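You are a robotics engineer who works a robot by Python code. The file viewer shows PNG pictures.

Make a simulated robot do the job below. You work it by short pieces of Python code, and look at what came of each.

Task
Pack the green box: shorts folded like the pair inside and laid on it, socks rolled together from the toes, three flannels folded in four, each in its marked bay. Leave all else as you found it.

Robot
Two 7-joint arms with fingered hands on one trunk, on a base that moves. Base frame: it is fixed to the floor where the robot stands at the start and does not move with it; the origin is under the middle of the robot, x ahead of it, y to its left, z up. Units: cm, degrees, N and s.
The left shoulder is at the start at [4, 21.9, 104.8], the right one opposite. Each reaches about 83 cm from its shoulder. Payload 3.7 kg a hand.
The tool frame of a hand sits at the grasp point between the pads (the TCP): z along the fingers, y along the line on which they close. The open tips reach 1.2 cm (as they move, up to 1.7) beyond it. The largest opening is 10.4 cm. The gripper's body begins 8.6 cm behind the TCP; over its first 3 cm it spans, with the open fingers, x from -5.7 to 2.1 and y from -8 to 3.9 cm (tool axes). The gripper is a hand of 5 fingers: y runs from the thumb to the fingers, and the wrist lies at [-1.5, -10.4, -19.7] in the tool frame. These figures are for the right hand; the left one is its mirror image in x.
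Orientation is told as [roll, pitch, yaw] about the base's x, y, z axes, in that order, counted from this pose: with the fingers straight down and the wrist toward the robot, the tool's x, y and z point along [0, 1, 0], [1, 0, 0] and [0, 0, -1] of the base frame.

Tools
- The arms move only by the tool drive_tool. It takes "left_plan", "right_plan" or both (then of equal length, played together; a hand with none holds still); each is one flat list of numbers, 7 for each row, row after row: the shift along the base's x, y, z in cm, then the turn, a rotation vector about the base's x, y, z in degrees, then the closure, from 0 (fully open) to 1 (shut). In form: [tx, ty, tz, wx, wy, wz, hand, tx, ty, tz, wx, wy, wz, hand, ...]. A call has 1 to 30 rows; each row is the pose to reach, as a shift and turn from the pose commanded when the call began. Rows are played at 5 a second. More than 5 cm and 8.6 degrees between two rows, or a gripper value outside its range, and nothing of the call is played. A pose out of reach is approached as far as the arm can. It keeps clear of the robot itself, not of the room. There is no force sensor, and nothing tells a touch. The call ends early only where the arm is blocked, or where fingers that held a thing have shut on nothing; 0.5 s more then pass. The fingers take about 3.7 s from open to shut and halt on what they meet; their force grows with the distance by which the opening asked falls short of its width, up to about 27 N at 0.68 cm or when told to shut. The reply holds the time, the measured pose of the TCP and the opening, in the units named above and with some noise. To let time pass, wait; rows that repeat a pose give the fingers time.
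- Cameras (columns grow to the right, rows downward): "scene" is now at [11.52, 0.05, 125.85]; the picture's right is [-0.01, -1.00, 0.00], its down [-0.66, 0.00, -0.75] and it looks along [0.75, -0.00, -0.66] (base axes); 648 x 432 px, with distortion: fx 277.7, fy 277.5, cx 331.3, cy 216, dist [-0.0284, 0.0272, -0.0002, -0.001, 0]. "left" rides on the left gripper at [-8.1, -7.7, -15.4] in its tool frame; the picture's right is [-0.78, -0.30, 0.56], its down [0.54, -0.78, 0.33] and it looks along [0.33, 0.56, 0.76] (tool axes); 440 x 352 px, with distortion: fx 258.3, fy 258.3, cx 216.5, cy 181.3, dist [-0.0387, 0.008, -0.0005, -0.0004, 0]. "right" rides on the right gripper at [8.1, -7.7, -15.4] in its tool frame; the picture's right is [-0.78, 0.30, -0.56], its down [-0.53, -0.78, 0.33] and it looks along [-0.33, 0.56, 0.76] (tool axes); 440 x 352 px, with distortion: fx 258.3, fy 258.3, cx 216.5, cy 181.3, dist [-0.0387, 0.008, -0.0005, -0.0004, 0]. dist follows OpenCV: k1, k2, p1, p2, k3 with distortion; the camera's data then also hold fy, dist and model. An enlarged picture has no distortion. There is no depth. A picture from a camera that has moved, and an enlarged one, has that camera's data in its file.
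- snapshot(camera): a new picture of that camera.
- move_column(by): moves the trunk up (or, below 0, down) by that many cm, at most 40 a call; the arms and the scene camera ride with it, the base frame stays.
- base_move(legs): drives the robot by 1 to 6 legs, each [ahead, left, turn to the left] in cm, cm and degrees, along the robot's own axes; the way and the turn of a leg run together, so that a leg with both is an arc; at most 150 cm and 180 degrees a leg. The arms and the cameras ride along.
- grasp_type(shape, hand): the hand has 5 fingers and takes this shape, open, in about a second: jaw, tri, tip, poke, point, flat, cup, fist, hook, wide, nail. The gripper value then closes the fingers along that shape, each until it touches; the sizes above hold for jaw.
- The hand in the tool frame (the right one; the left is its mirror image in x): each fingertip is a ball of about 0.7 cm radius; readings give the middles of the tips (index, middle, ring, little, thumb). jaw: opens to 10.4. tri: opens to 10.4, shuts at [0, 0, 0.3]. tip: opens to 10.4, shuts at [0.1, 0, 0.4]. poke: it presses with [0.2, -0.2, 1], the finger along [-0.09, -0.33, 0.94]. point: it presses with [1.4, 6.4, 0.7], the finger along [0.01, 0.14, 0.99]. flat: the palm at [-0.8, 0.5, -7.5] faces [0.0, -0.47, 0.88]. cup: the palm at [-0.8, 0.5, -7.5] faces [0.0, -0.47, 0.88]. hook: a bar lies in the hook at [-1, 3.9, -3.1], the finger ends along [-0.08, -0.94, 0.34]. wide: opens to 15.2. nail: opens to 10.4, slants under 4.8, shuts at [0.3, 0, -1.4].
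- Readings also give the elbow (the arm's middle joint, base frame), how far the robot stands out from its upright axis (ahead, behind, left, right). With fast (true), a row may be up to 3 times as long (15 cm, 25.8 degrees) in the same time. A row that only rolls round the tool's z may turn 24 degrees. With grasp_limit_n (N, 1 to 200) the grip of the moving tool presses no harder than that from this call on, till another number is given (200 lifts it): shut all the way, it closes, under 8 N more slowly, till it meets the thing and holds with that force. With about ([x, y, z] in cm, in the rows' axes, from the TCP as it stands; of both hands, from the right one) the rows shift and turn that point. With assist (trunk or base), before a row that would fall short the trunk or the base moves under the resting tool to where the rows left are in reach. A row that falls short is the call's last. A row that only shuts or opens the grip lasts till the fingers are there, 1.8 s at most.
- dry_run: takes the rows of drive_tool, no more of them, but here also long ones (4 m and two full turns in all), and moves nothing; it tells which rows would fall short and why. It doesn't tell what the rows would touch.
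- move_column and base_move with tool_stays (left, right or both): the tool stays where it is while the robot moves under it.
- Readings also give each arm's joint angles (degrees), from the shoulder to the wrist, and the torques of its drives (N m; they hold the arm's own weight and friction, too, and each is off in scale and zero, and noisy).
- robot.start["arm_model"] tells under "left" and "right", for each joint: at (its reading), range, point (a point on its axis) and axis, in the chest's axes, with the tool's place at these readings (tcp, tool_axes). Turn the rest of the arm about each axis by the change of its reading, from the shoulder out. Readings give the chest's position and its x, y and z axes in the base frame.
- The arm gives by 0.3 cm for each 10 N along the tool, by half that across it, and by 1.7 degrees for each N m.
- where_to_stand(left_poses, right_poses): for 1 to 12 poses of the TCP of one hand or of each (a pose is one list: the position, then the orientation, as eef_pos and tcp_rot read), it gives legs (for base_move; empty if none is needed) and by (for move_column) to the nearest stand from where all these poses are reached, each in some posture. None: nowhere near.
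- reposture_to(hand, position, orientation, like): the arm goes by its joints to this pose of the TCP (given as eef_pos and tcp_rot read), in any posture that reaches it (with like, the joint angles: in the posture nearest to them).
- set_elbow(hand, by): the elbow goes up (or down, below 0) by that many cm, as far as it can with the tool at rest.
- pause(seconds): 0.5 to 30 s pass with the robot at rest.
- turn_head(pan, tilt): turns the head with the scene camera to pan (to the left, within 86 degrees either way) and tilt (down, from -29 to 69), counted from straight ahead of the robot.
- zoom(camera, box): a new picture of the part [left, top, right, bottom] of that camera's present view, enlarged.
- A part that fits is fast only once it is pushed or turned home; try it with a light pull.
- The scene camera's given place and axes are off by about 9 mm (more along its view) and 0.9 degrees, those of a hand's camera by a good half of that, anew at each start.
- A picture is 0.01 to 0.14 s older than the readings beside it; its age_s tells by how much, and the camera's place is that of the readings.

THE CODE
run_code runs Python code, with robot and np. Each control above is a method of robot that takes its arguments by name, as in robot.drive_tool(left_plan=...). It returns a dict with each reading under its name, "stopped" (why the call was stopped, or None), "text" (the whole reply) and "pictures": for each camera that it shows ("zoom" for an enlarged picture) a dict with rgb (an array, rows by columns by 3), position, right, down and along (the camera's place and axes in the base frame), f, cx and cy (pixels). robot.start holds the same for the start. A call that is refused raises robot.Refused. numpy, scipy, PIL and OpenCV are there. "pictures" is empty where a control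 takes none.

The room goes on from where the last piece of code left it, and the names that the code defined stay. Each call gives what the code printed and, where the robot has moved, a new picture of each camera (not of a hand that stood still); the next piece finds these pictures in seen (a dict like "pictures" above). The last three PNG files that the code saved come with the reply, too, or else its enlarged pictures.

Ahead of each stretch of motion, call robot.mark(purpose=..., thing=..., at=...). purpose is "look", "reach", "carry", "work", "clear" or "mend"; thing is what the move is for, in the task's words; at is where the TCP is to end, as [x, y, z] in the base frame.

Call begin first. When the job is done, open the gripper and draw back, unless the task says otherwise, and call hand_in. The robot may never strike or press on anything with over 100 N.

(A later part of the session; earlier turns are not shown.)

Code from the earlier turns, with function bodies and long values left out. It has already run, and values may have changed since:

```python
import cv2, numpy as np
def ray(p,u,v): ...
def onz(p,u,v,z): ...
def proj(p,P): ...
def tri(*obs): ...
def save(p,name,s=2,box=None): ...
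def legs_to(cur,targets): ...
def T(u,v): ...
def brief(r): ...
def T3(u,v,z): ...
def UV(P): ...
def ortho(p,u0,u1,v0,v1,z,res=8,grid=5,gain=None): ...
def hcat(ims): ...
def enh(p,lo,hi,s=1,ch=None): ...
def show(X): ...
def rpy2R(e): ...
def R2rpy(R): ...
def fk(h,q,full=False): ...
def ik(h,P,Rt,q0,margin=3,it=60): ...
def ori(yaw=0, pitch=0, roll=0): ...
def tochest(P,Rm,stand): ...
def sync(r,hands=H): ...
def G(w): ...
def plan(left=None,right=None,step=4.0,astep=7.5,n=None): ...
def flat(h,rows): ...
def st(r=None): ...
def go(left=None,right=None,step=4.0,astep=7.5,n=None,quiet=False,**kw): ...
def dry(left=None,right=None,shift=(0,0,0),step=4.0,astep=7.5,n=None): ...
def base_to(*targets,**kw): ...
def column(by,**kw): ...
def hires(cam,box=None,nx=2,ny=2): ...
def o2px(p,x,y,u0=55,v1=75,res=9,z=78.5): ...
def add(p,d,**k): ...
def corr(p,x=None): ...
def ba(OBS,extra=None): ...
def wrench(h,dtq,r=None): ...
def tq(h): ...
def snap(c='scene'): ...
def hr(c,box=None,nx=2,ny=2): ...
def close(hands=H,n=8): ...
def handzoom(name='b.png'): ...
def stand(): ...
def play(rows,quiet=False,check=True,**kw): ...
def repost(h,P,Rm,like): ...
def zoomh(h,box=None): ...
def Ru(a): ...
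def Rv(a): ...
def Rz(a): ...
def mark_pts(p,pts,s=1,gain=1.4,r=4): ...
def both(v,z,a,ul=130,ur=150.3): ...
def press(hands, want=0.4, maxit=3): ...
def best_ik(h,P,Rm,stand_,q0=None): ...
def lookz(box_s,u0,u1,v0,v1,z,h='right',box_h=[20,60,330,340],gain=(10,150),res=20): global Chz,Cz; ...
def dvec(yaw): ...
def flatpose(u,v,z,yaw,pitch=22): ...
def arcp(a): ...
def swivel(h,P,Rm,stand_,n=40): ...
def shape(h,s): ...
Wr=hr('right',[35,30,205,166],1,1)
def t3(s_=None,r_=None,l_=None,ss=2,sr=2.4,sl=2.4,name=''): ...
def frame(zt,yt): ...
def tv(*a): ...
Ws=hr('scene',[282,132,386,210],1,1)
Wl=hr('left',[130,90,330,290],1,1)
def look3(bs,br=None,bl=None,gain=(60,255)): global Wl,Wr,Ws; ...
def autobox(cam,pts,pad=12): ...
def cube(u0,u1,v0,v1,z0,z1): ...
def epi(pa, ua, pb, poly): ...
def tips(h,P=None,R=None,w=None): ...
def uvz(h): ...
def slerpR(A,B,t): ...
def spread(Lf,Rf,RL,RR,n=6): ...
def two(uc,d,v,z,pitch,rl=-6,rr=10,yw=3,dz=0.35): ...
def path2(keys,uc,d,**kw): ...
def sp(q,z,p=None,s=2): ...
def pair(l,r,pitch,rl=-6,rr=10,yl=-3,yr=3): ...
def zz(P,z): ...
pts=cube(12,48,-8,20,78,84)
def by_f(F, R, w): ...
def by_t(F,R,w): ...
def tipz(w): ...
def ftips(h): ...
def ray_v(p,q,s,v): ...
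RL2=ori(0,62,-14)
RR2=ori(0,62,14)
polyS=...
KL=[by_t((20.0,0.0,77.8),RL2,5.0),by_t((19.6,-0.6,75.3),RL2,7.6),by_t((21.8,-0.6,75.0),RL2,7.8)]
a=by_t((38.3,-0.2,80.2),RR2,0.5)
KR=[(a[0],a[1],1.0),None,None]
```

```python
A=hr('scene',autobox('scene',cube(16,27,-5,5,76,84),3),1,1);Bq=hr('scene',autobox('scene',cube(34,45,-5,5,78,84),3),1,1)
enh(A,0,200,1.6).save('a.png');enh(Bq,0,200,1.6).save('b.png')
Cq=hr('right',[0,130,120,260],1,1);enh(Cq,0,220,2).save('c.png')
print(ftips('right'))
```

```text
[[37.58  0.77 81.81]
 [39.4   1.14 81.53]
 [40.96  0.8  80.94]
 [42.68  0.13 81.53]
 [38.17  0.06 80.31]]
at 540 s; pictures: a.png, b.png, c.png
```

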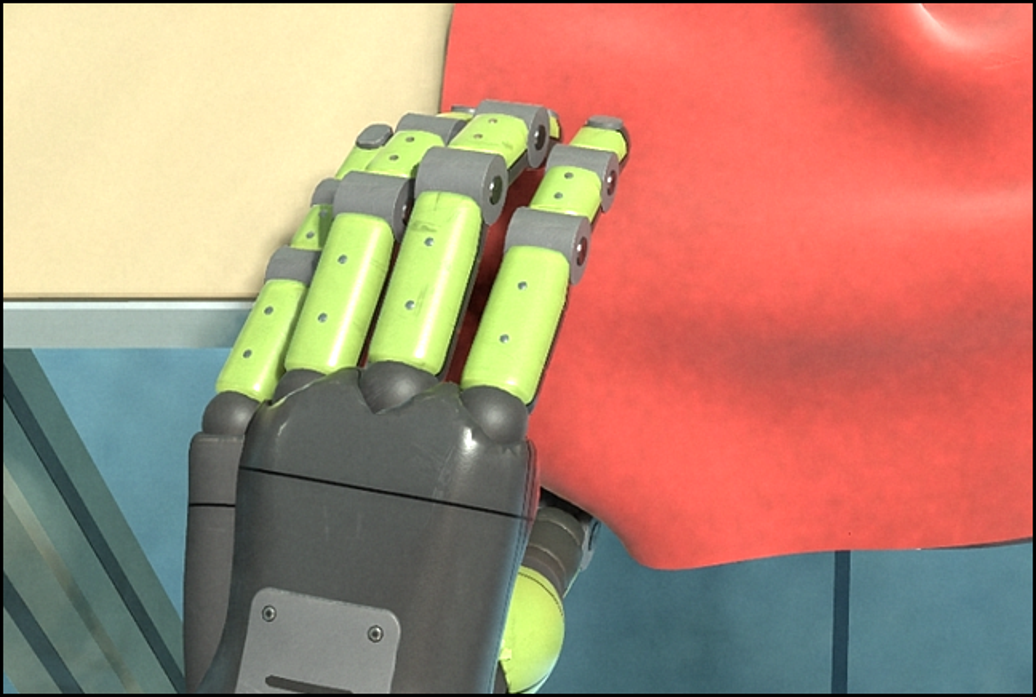

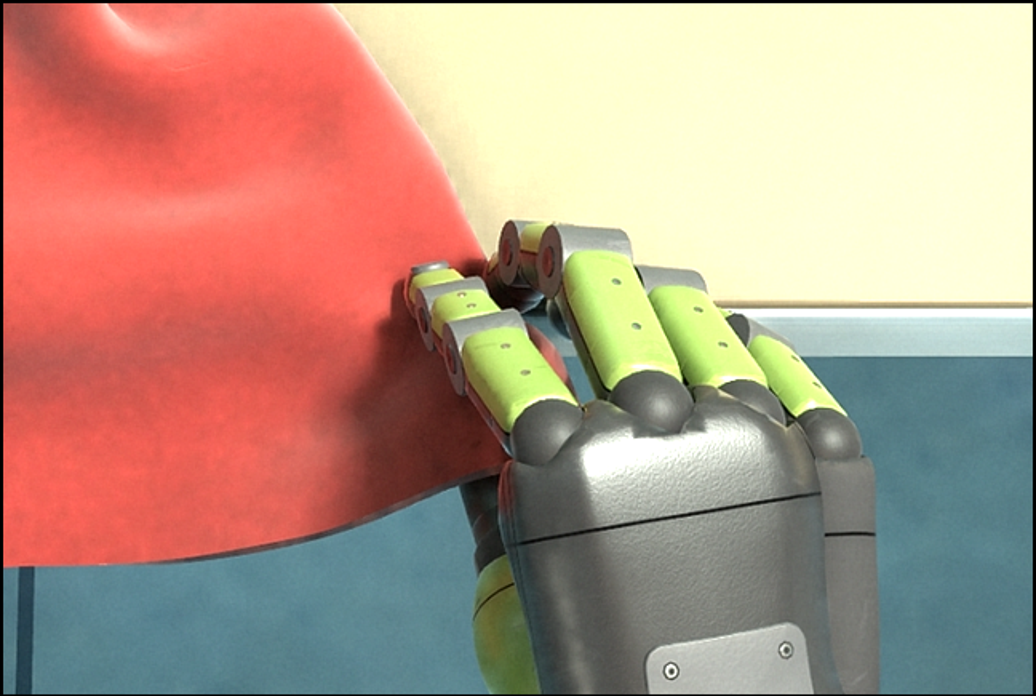

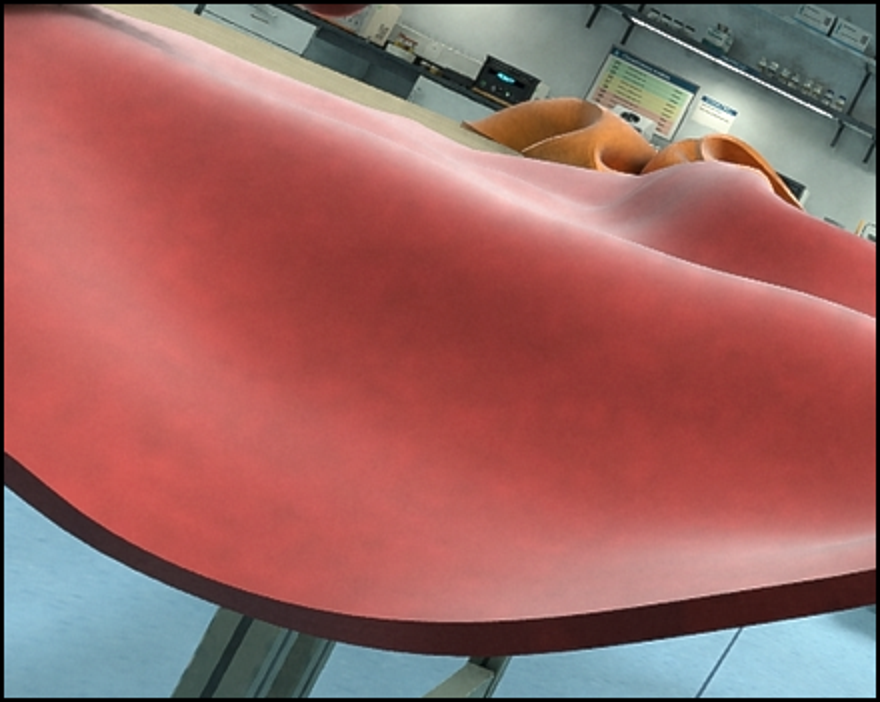

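```python
polyS=np.array([(415,640),(440,652),(463,668),(478,688),(497,700),(560,692),(620,687)])/2
for q in [(380,612),(430,622),(475,622),(520,605),(600,575)]: epi(Wl,np.array(q)/2.4,Ws,polyS)
```

```text
[21.09 -2.09 77.52] 0.0
[22.09 -2.42 77.  ] 0.0
[23.15 -3.3  76.89] 0.0
[24.2  -4.12 77.07] 0.01
[25.69 -3.86 76.94] 0.0
at 540 s; pictures: none, as the robot has not moved
```

```python
a=by_t((21.8,-0.4,80.4),RL2,0.5)
go([by_t((21.8,0.0,76.8),RL2,6.0),by_t((21.8,-0.4,78.8),RL2,4.0),by_t((21.8,-0.4,80.0),RL2,2.0),(a[0],a[1],1.0),None],n=[4,4,4,4,3])
print(ftips('left'))
look3(autobox('scene',pts,6),[0,60,360,352],[80,60,440,352],gain=(10,230))
```

```text
t=543.8 stop=None base=[ 32.12 -40.79] hd=0.2 zc=123.3
 left uvz=[21.76 -0.12 81.46] err=[0.02 0.01 0.01] a=0.3 w=0.62 q=[ 18  37 -87  92 -90 -74 134] tq=[ 7.53  2.59  2.87  5.01 -0.97 -0.78 -0.06] el=[ -7 -29  98]
 right uvz=[38.25  0.13 81.33] err=[-0.11  0.06  0.08] a=0.2 w=0.00 q=[  36   28 -113   90  -74  -90  133] tq=[ 8.26  2.33  1.7   1.89 -0.21 -0.23 -0.06] el=[ 67 -21  99]
[[22.5   0.67 82.34]
 [20.77  0.79 82.05]
 [19.08  0.86 81.69]
 [17.29  0.12 82.22]
 [21.81 -0.17 81.23]]
at 544 s; pictures: scene, left, a.png, b.png, c.png
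```

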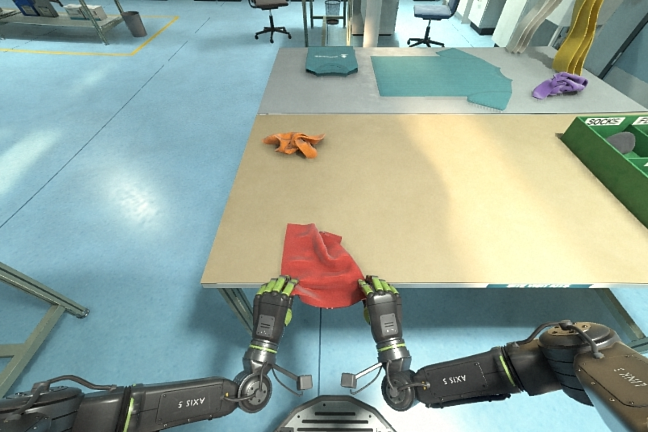

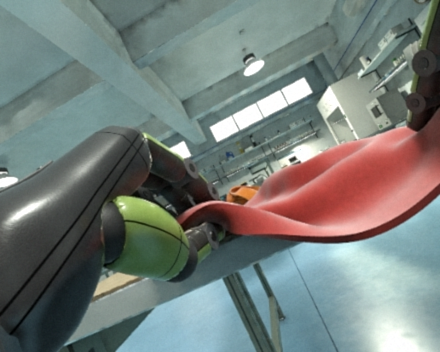

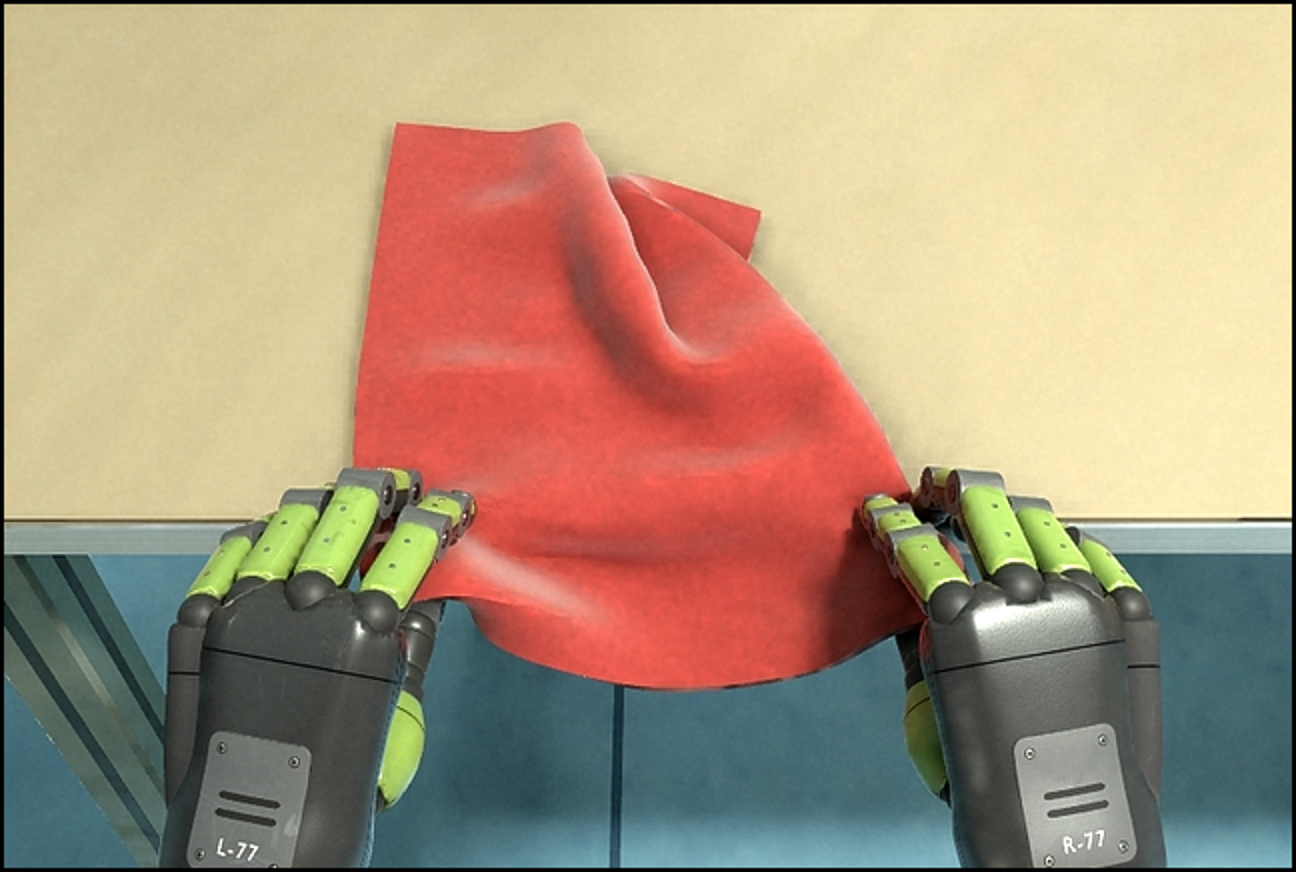

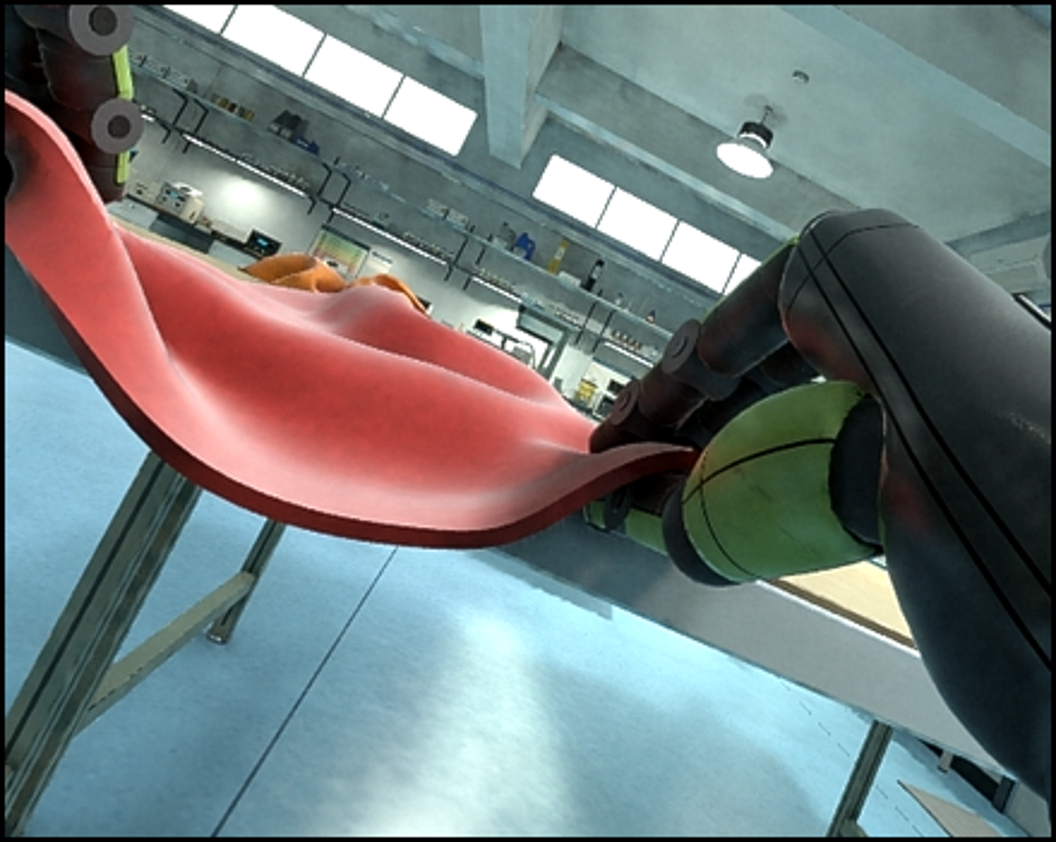

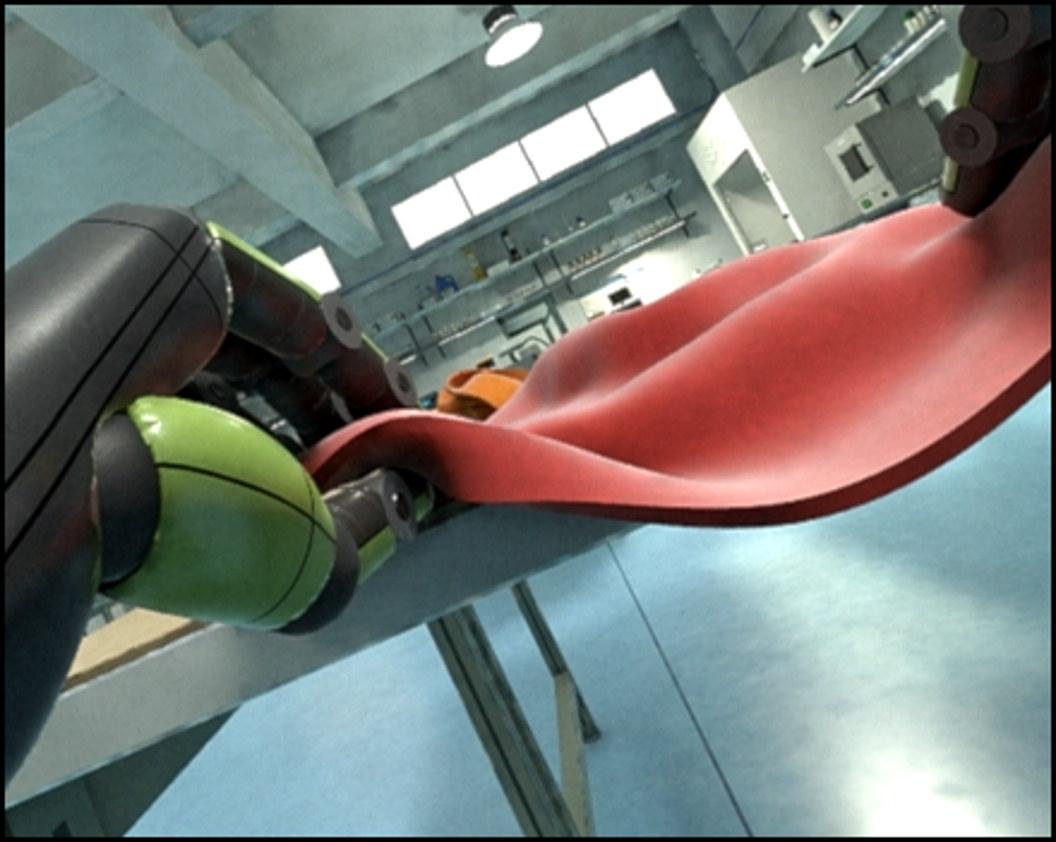

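```python
robot.mark(purpose='work',thing='red flannel, spread it open',at=list(T3(41,10,106)))
K=[pair((21.5,2,87),(39,2,86.7),50,rl=-12,rr=12,yl=0,yr=0),pair((22,7,97),(40,7,96.7),25,rl=-10,rr=10),pair((23,10,106.5),(41.5,10,106.2),5,rl=-8,rr=8)]
go([k[0] for k in K],[k[1] for k in K],step=3)
pts=cube(15,50,4,18,80,112)
look3(autobox('scene',pts,6),[0,0,440,352],[0,0,440,352],gain=(10,230))
```

```text
t=546.3 stop=None base=[ 32.12 -40.79] hd=0.2 zc=123.4
 left uvz=[ 23.27   9.95 106.64] err=[ 0.27 -0.05  0.14] a=0.2 w=0.43 q=[ 70  37 -62 117  45 -87  67] tq=[15.75  1.81  6.37  0.93 -1.16 -0.2  -0.14] el=[ -8 -12 115]
 right uvz=[ 41.23  10.03 106.32] err=[-0.27  0.03  0.12] a=0.7 w=0.00 q=[ 88  42 -85 117  52 -74  78] tq=[16.65  2.46  5.23 -0.97 -1.17 -0.44 -0.14] el=[ 74 -12 123]
at 548 s; pictures: scene, right, left, a.png, b.png, c.png
```

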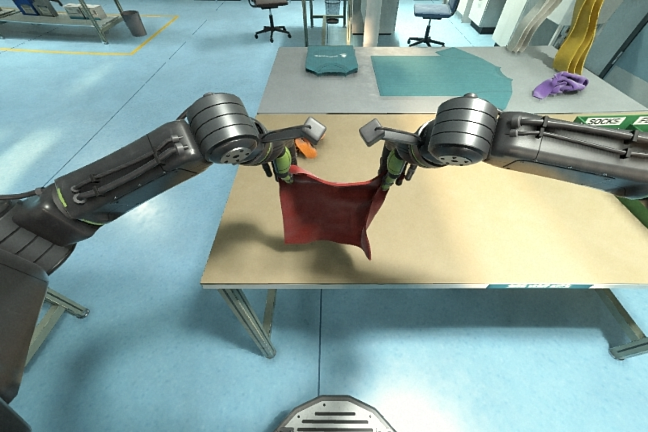

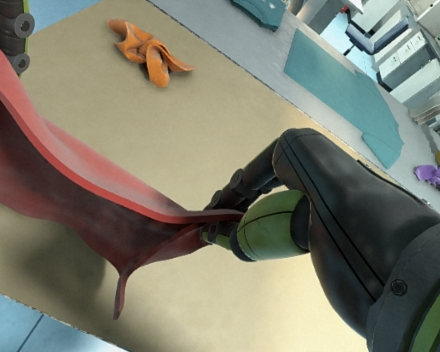

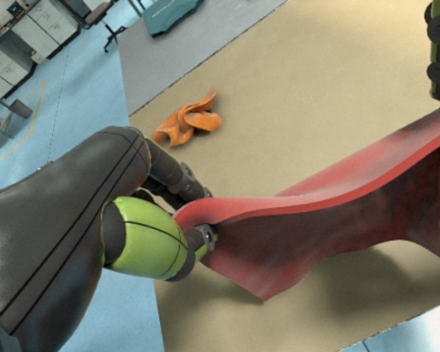

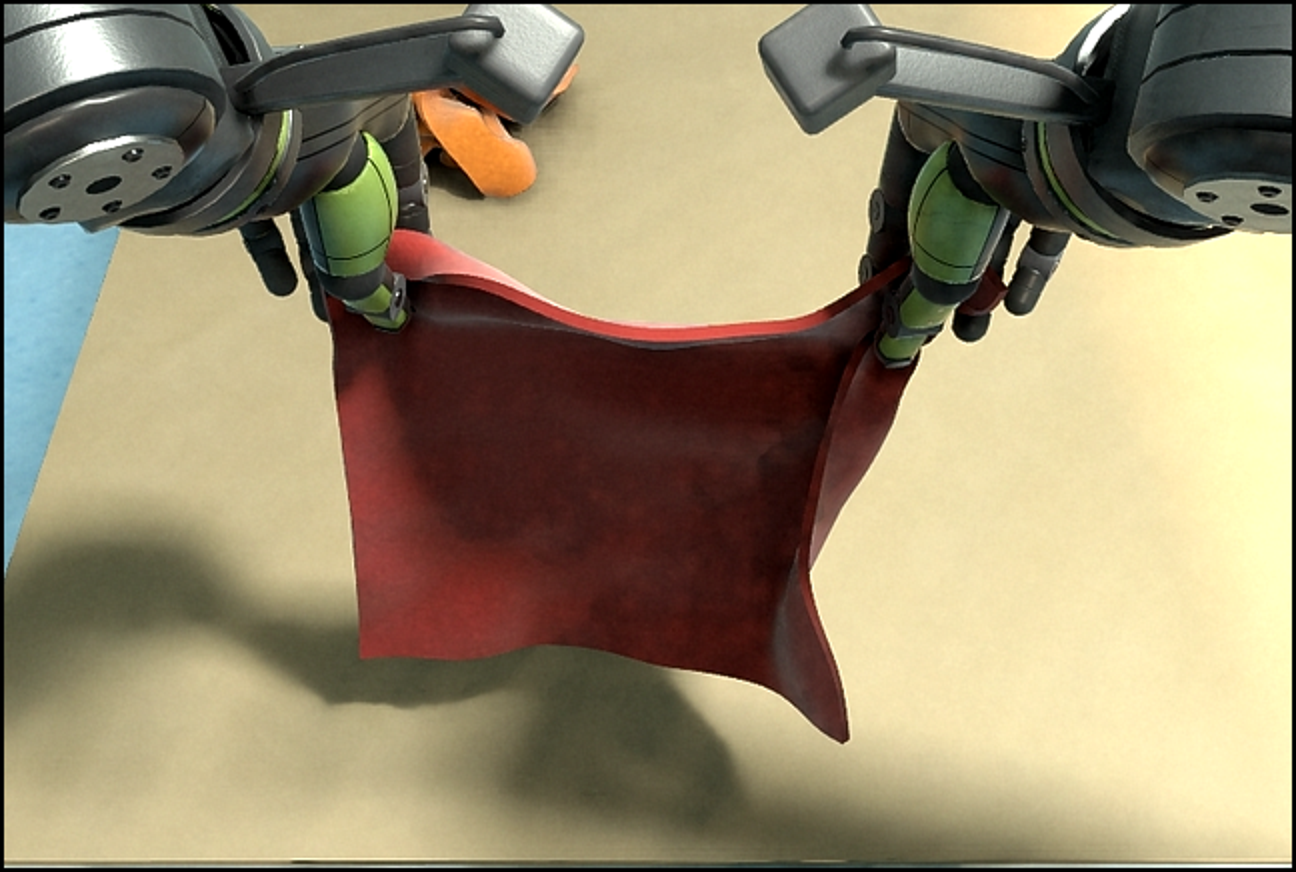

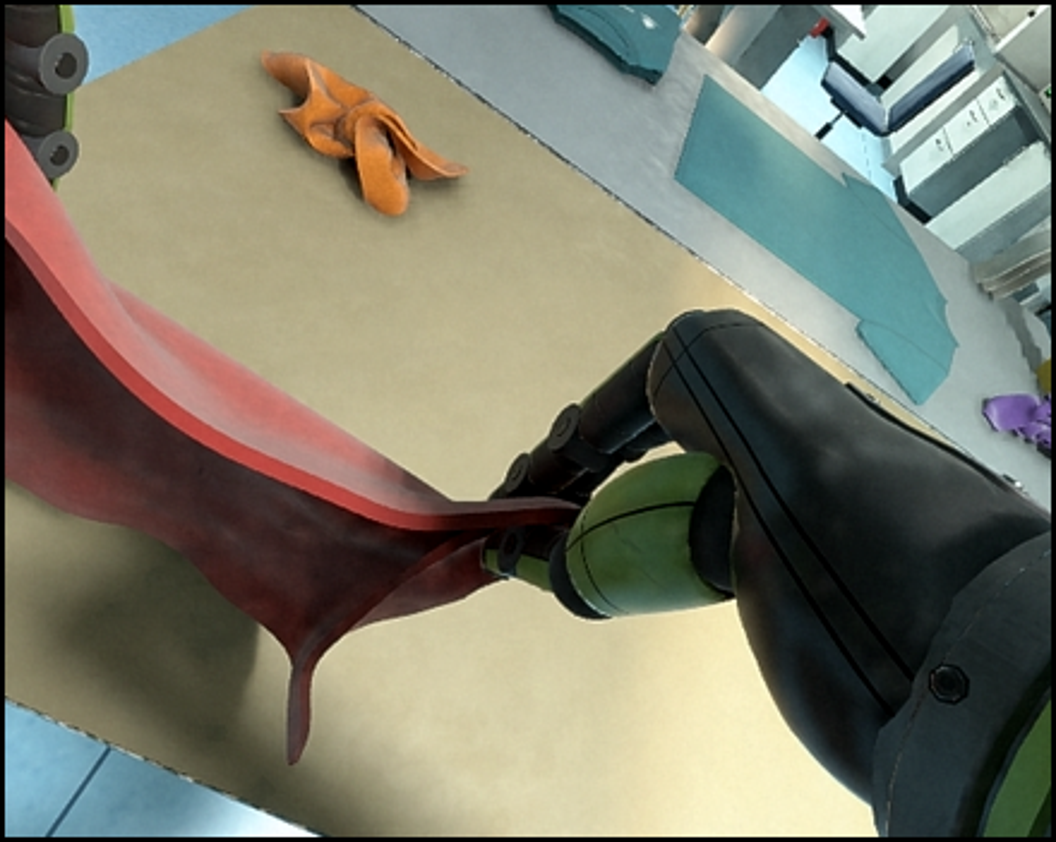

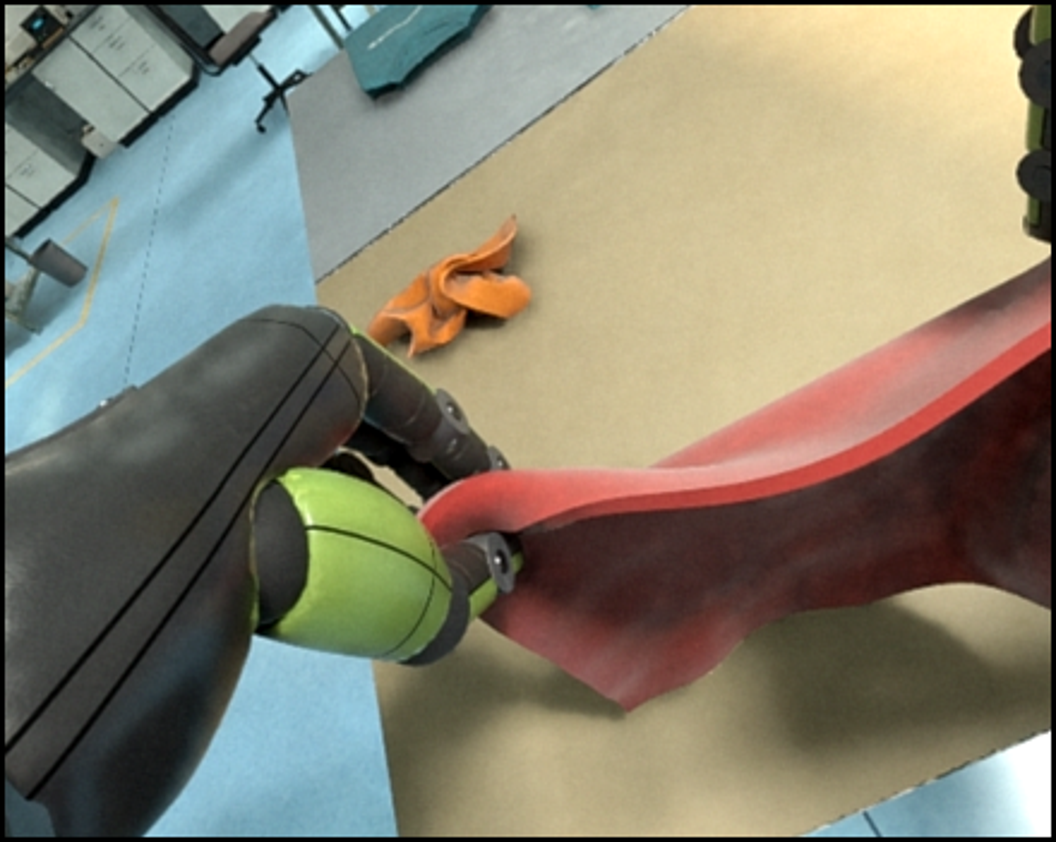

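```python
k=pair((23.2,10,106.5),(41.0,10,106.2),3,rl=-8,rr=4)
go([k[0]],[k[1]],quiet=True)
robot.mark(purpose='work',thing='red flannel, first fold',at=list(T3(57,42,87)))
base_to((50,-25,0));st()
l0,r0=uvz('left'),uvz('right');uc=(l0[0]+r0[0])/2;print(l0,r0)
def pr(uc,v,z,p,d=17.7,rl=-6,rr=4): return pair((uc-d/2,v,z+0.3),(uc+d/2,v,z),p,rl=rl,rr=rr)
K=[pr(uc+2,21,103.5,0),pr(uc+0.5,25,101,-5),pr(uc-3,32,96.5,-10)]
go([k[0] for k in K],[k[1] for k in K],step=2.6)
pts=cube(30,68,14,42,80,96)
look3(autobox('scene',pts,6),[0,0,440,352],None,gain=(10,230))
```

```text
t=553.9 stop=None base=[ 49.68 -25.25] hd=0.2 zc=123.4
 left uvz=[ 41.27  25.87 106.37] err=[0. 0. 0.] a=0.0 w=0.43 q=[ 70  37 -62 115  47 -88  66] tq=[16.38  1.66  6.76  1.45 -1.   -0.05 -0.06] el=[ 11   4 115]
 right uvz=[ 58.96  25.83 106.03] err=[0. 0. 0.] a=0.0 w=0.00 q=[ 90  39 -86 114  54 -78  77] tq=[17.9   1.73  5.52 -0.79 -0.9  -0.32 -0.07] el=[ 90   5 124]
[ 41.27  25.87 106.37] [ 58.96  25.83 106.03]
t=556.6 stop=None base=[ 49.67 -25.26] hd=0.2 zc=123.4
 left uvz=[38.22 31.88 96.91] err=[-0.04 -0.12  0.11] a=0.4 w=0.43 q=[ 66  31 -64  89  52 -79  50] tq=[17.73  2.38  6.51  2.2  -0.88  0.15 -0.11] el=[ 13   5 113]
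 right uvz=[55.81 31.82 96.57] err=[-0.15 -0.18  0.07] a=0.3 w=0.00 q=[ 82  25 -89  85  61 -70  63] tq=[20.83  1.02  5.04 -0.89 -1.03 -0.13 -0.12] el=[ 83   8 120]
at 557 s; pictures: scene, right, left, a.png, b.png
```

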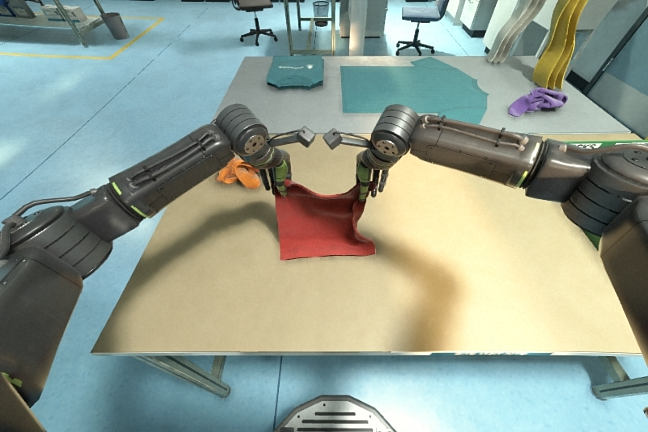

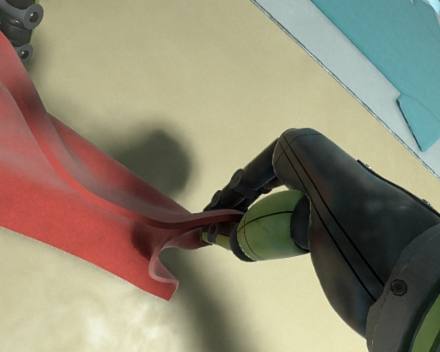

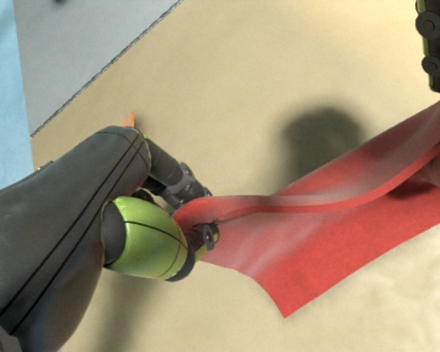

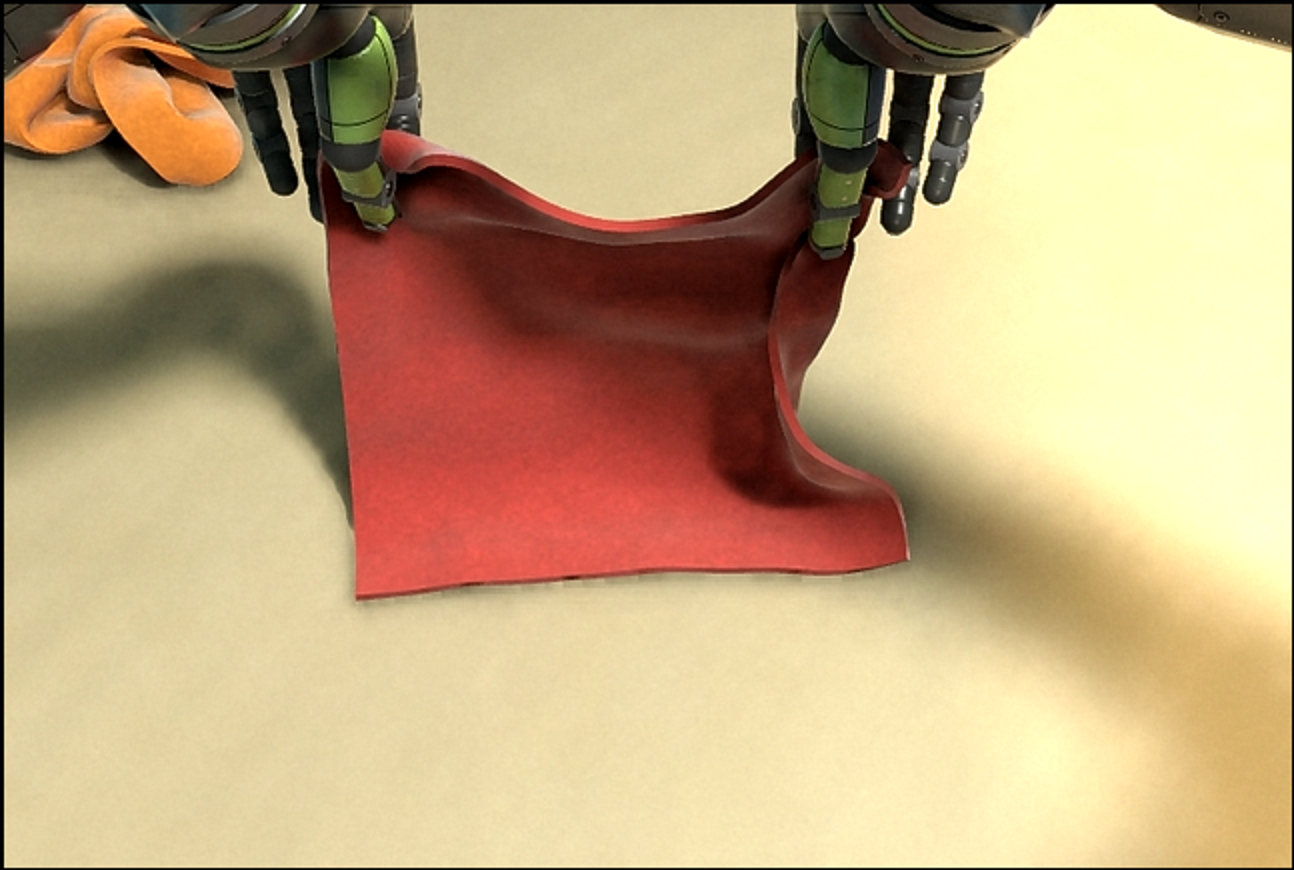

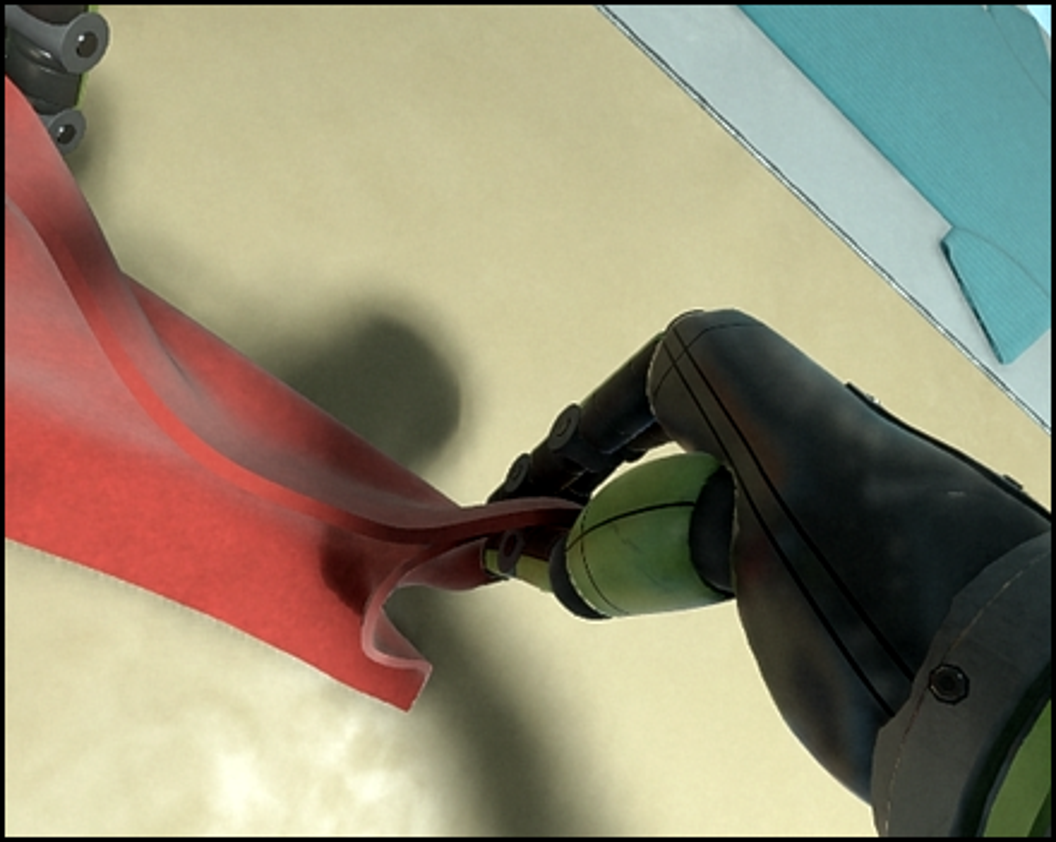

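```python
K=[pr(uc-3.5,38,90.5,-12),pr(uc-3.5,41.7,86.5,-12)]
go([k[0] for k in K],[k[1] for k in K],step=2.6)
pts=cube(30,64,16,46,80,90)
look3(autobox('scene',pts,6),[0,0,440,352],[0,0,440,352],gain=(10,230))
```

```text
t=559.0 stop=None base=[ 49.67 -25.26] hd=0.2 zc=123.4
 left uvz=[37.66 41.7  86.82] err=[-0.1   0.    0.02] a=0.4 w=0.43 q=[ 66  12 -64  41  55 -60  26] tq=[21.56  0.49  3.61  2.34 -0.67  0.4  -0.17] el=[ 23   8 112]
 right uvz=[55.2  41.82 86.57] err=[-0.26  0.12  0.07] a=0.3 w=0.00 q=[ 74   1 -85  30  68 -54  31] tq=[23.37  1.42  1.61 -0.05 -0.87  0.2  -0.08] el=[ 71   9 115]
at 559 s; pictures: scene, right, left, a.png, b.png, c.png
```

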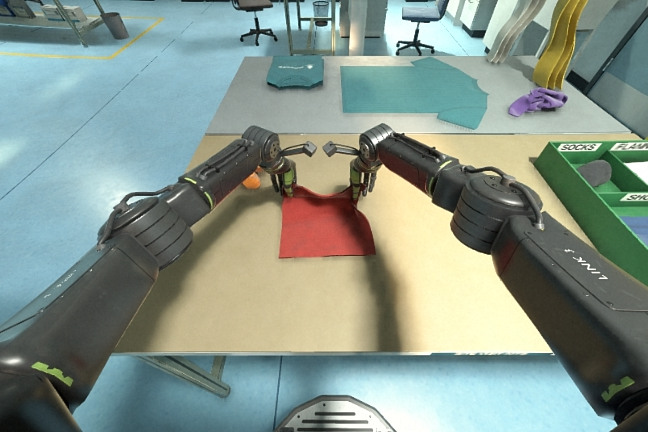

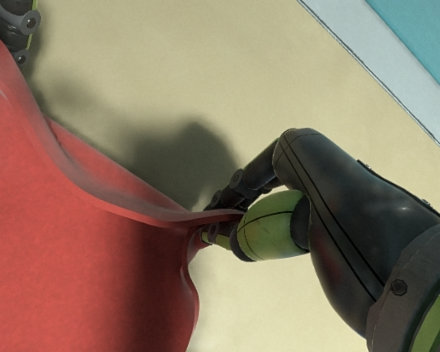

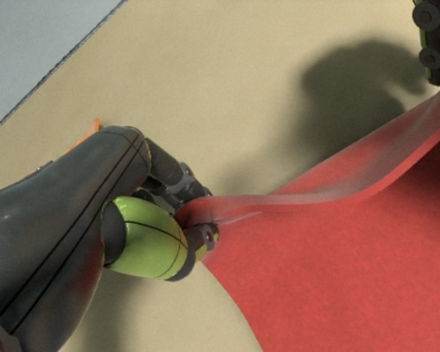

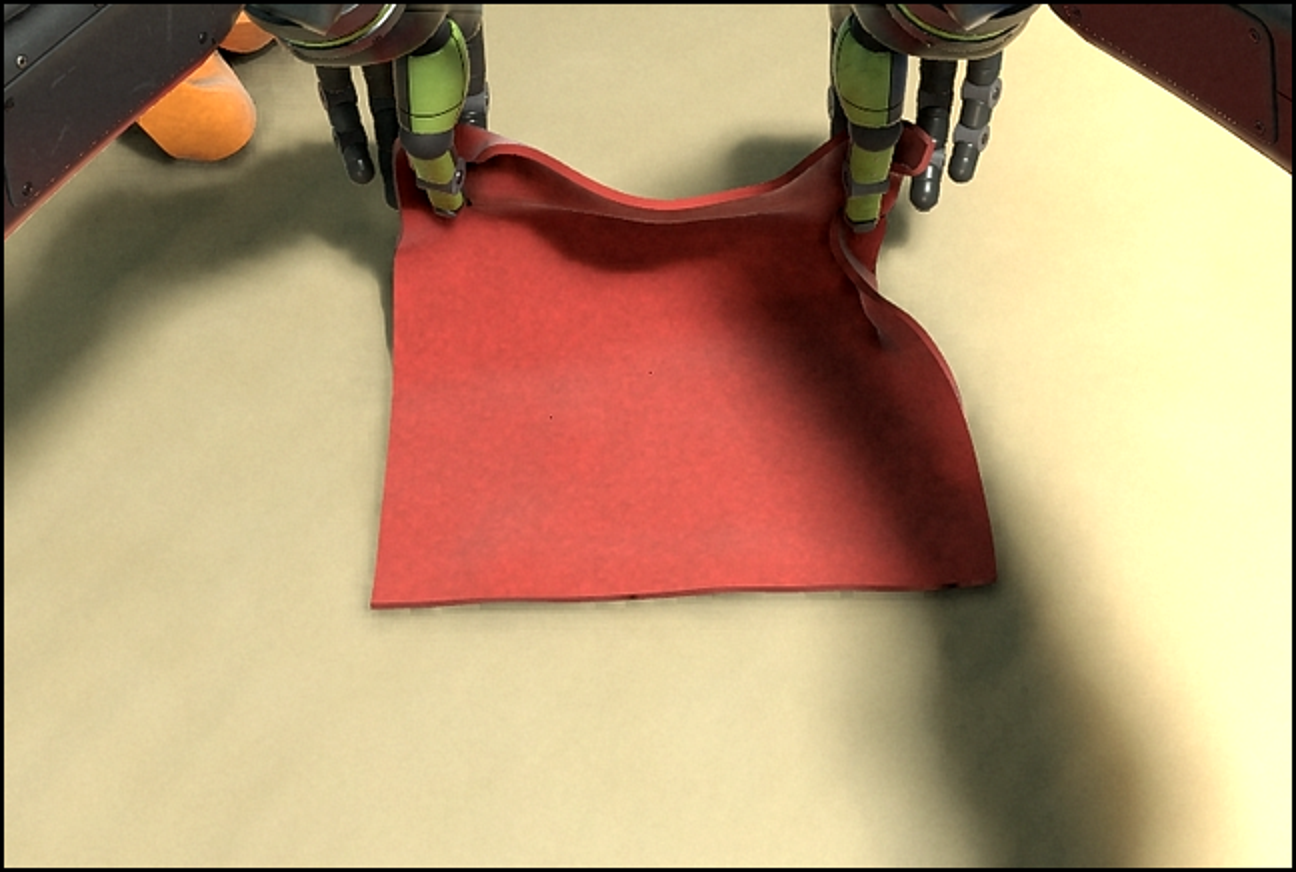

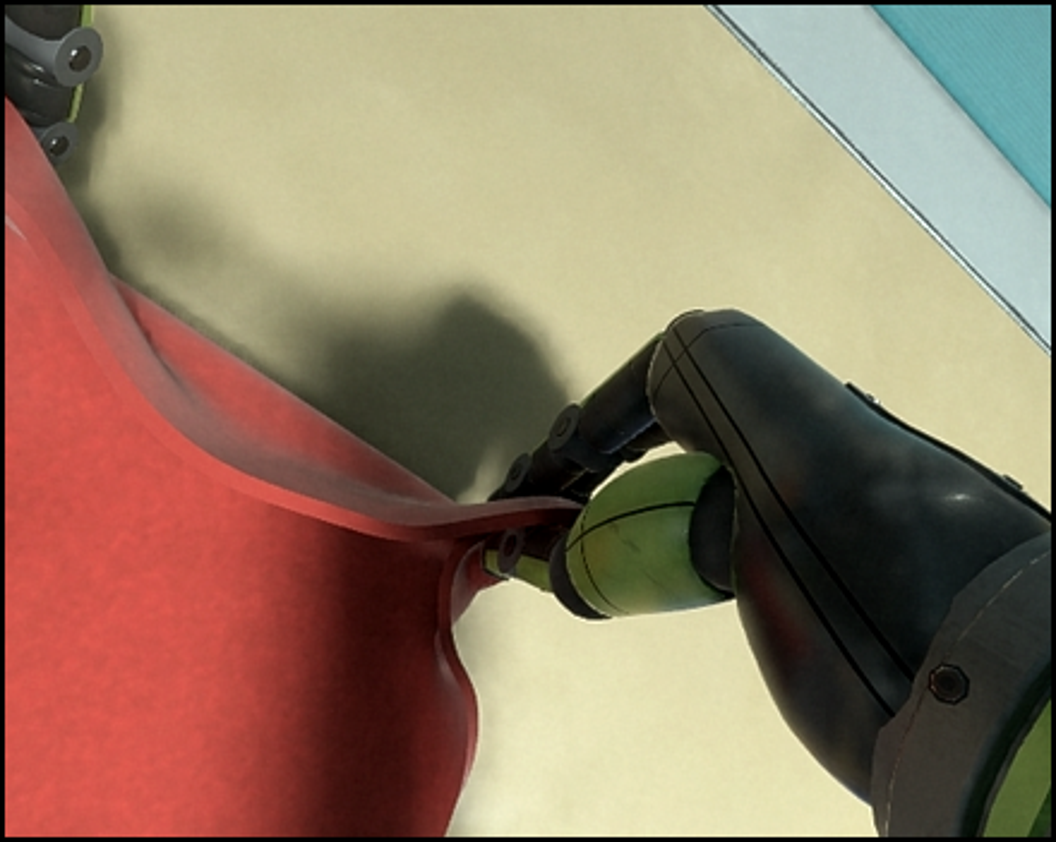

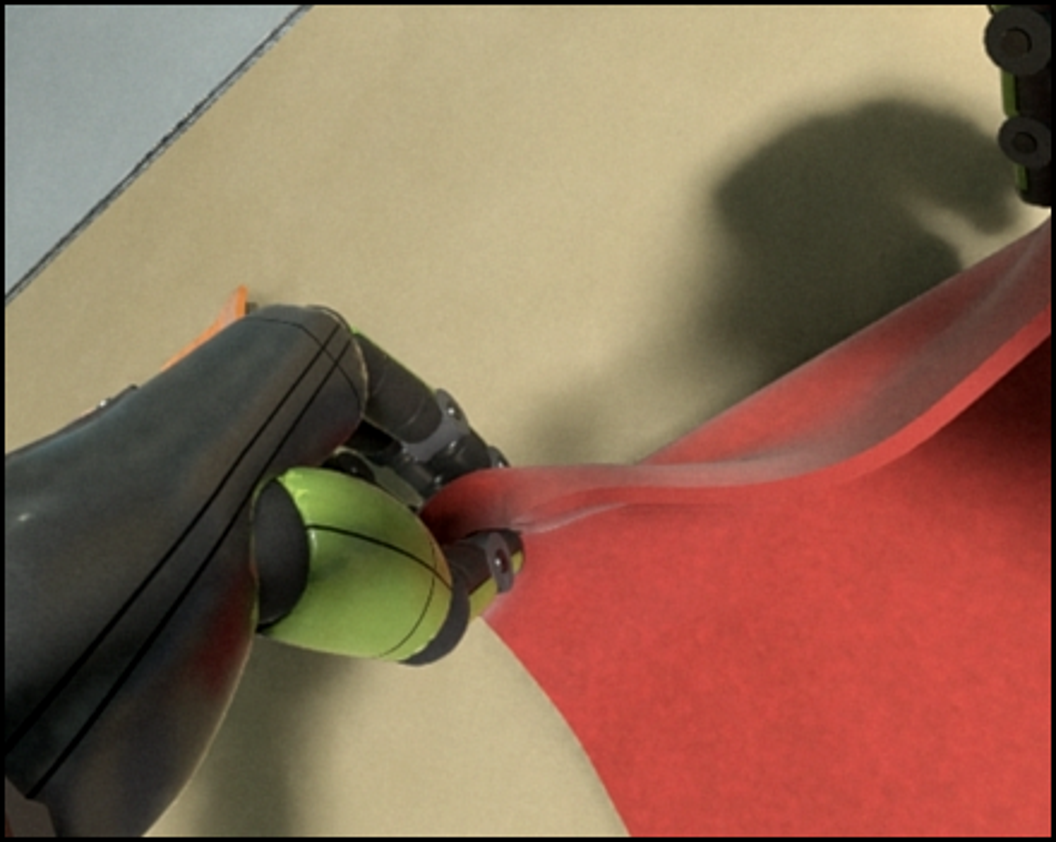

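```python
Dn=sp((372,604),80.8);Cn=sp((997,578),81.0);print(Dn,Cn,np.linalg.norm(Dn-Cn),sp((680,590),80.8))
print('sides',sp((391,400),80.8),sp((394,260),82),sp((975,460),81))
polyS=np.array([(465,128),(500,146),(550,165),(600,190),(650,205),(700,203),(770,186),(810,160),(845,140)])/2
for q in [(440,505),(520,485),(650,475),(800,470),(950,400)]: epi(Wl,np.array(q)/2.4,Ws,polyS)
for q in [(50,250),(200,450),(380,525),(470,520),(560,508)]: epi(Wr,np.array(q)/2.4,Ws,polyS)
print(ftips('left')[[0,1,4]],ftips('right')[[0,1,4]])
```

```text
[35.16 24.33] [60.74 25.53] 25.608131521061825 [47.72 25.03]
sides [34.65 34.91] [34.06 42.29] [60.38 31.52]
[37.95 42.74 90.29] 0.36
[39.5  42.55 89.24] 0.0
[42.62 40.96 89.05] 0.0
[45.58 39.22 89.15] 0.0
[48.79 38.9  89.39] 0.01
[42.   40.71 89.76] 0.01
[46.65 38.86 89.21] 0.01
[50.94 39.46 89.57] 0.01
[52.8  40.72 89.71] 0.0
[54.8  42.3  89.79] 0.07
[[38.03 42.48 86.18]
 [36.59 42.66 86.11]
 [37.29 41.67 86.87]] [[54.57 42.41 85.97]
 [55.96 42.25 85.96]
 [55.07 40.84 86.41]]
at 559 s; pictures: none, as the robot has not moved
```

```python
K=[pair((37.7,39.6,89.0),(55.3,39.8,88.8),0,rl=-10,rr=9),pair((37.8,36.0,89.4),(55.4,36.4,89.2),14,rl=-14,rr=14,yl=0,yr=4),pair((38.0,31.6,87.6),(55.6,32.1,87.4),28,rl=-16,rr=17,yl=2,yr=3),pair((38.1,28.7,84.6),(55.7,29.3,84.3),38,rl=-16,rr=17,yl=3,yr=3)]
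robot.mark(purpose='work',thing='red flannel, first fold',at=list(T3(55.7,29,83.5)))
go([k[0] for k in K],[k[1] for k in K],step=2.5,astep=6)
pts=cube(30,66,17,42,80,90)
look3(autobox('scene',pts),[0,100,300,352],[140,100,440,352],gain=(10,230))
```

```text
t=562.1 stop=None base=[ 49.67 -25.26] hd=0.2 zc=123.4
 left uvz=[38.03 28.58 84.72] err=[-0.07 -0.12  0.12] a=0.2 w=0.43 q=[ 16  33 -50  99 -41 -37  93] tq=[10.44  2.63  4.42  5.93 -0.68  0.1  -0.09] el=[ 12 -12  97]
 right uvz=[55.62 29.19 84.38] err=[-0.08 -0.11  0.08] a=0.3 w=0.00 q=[ 37  34 -79  94 -42 -44 113] tq=[13.41  2.6   4.25  3.36 -0.94 -0.21 -0.01] el=[ 88  -4 102]
at 562 s; pictures: scene, right, left, a.png, b.png, c.png
```

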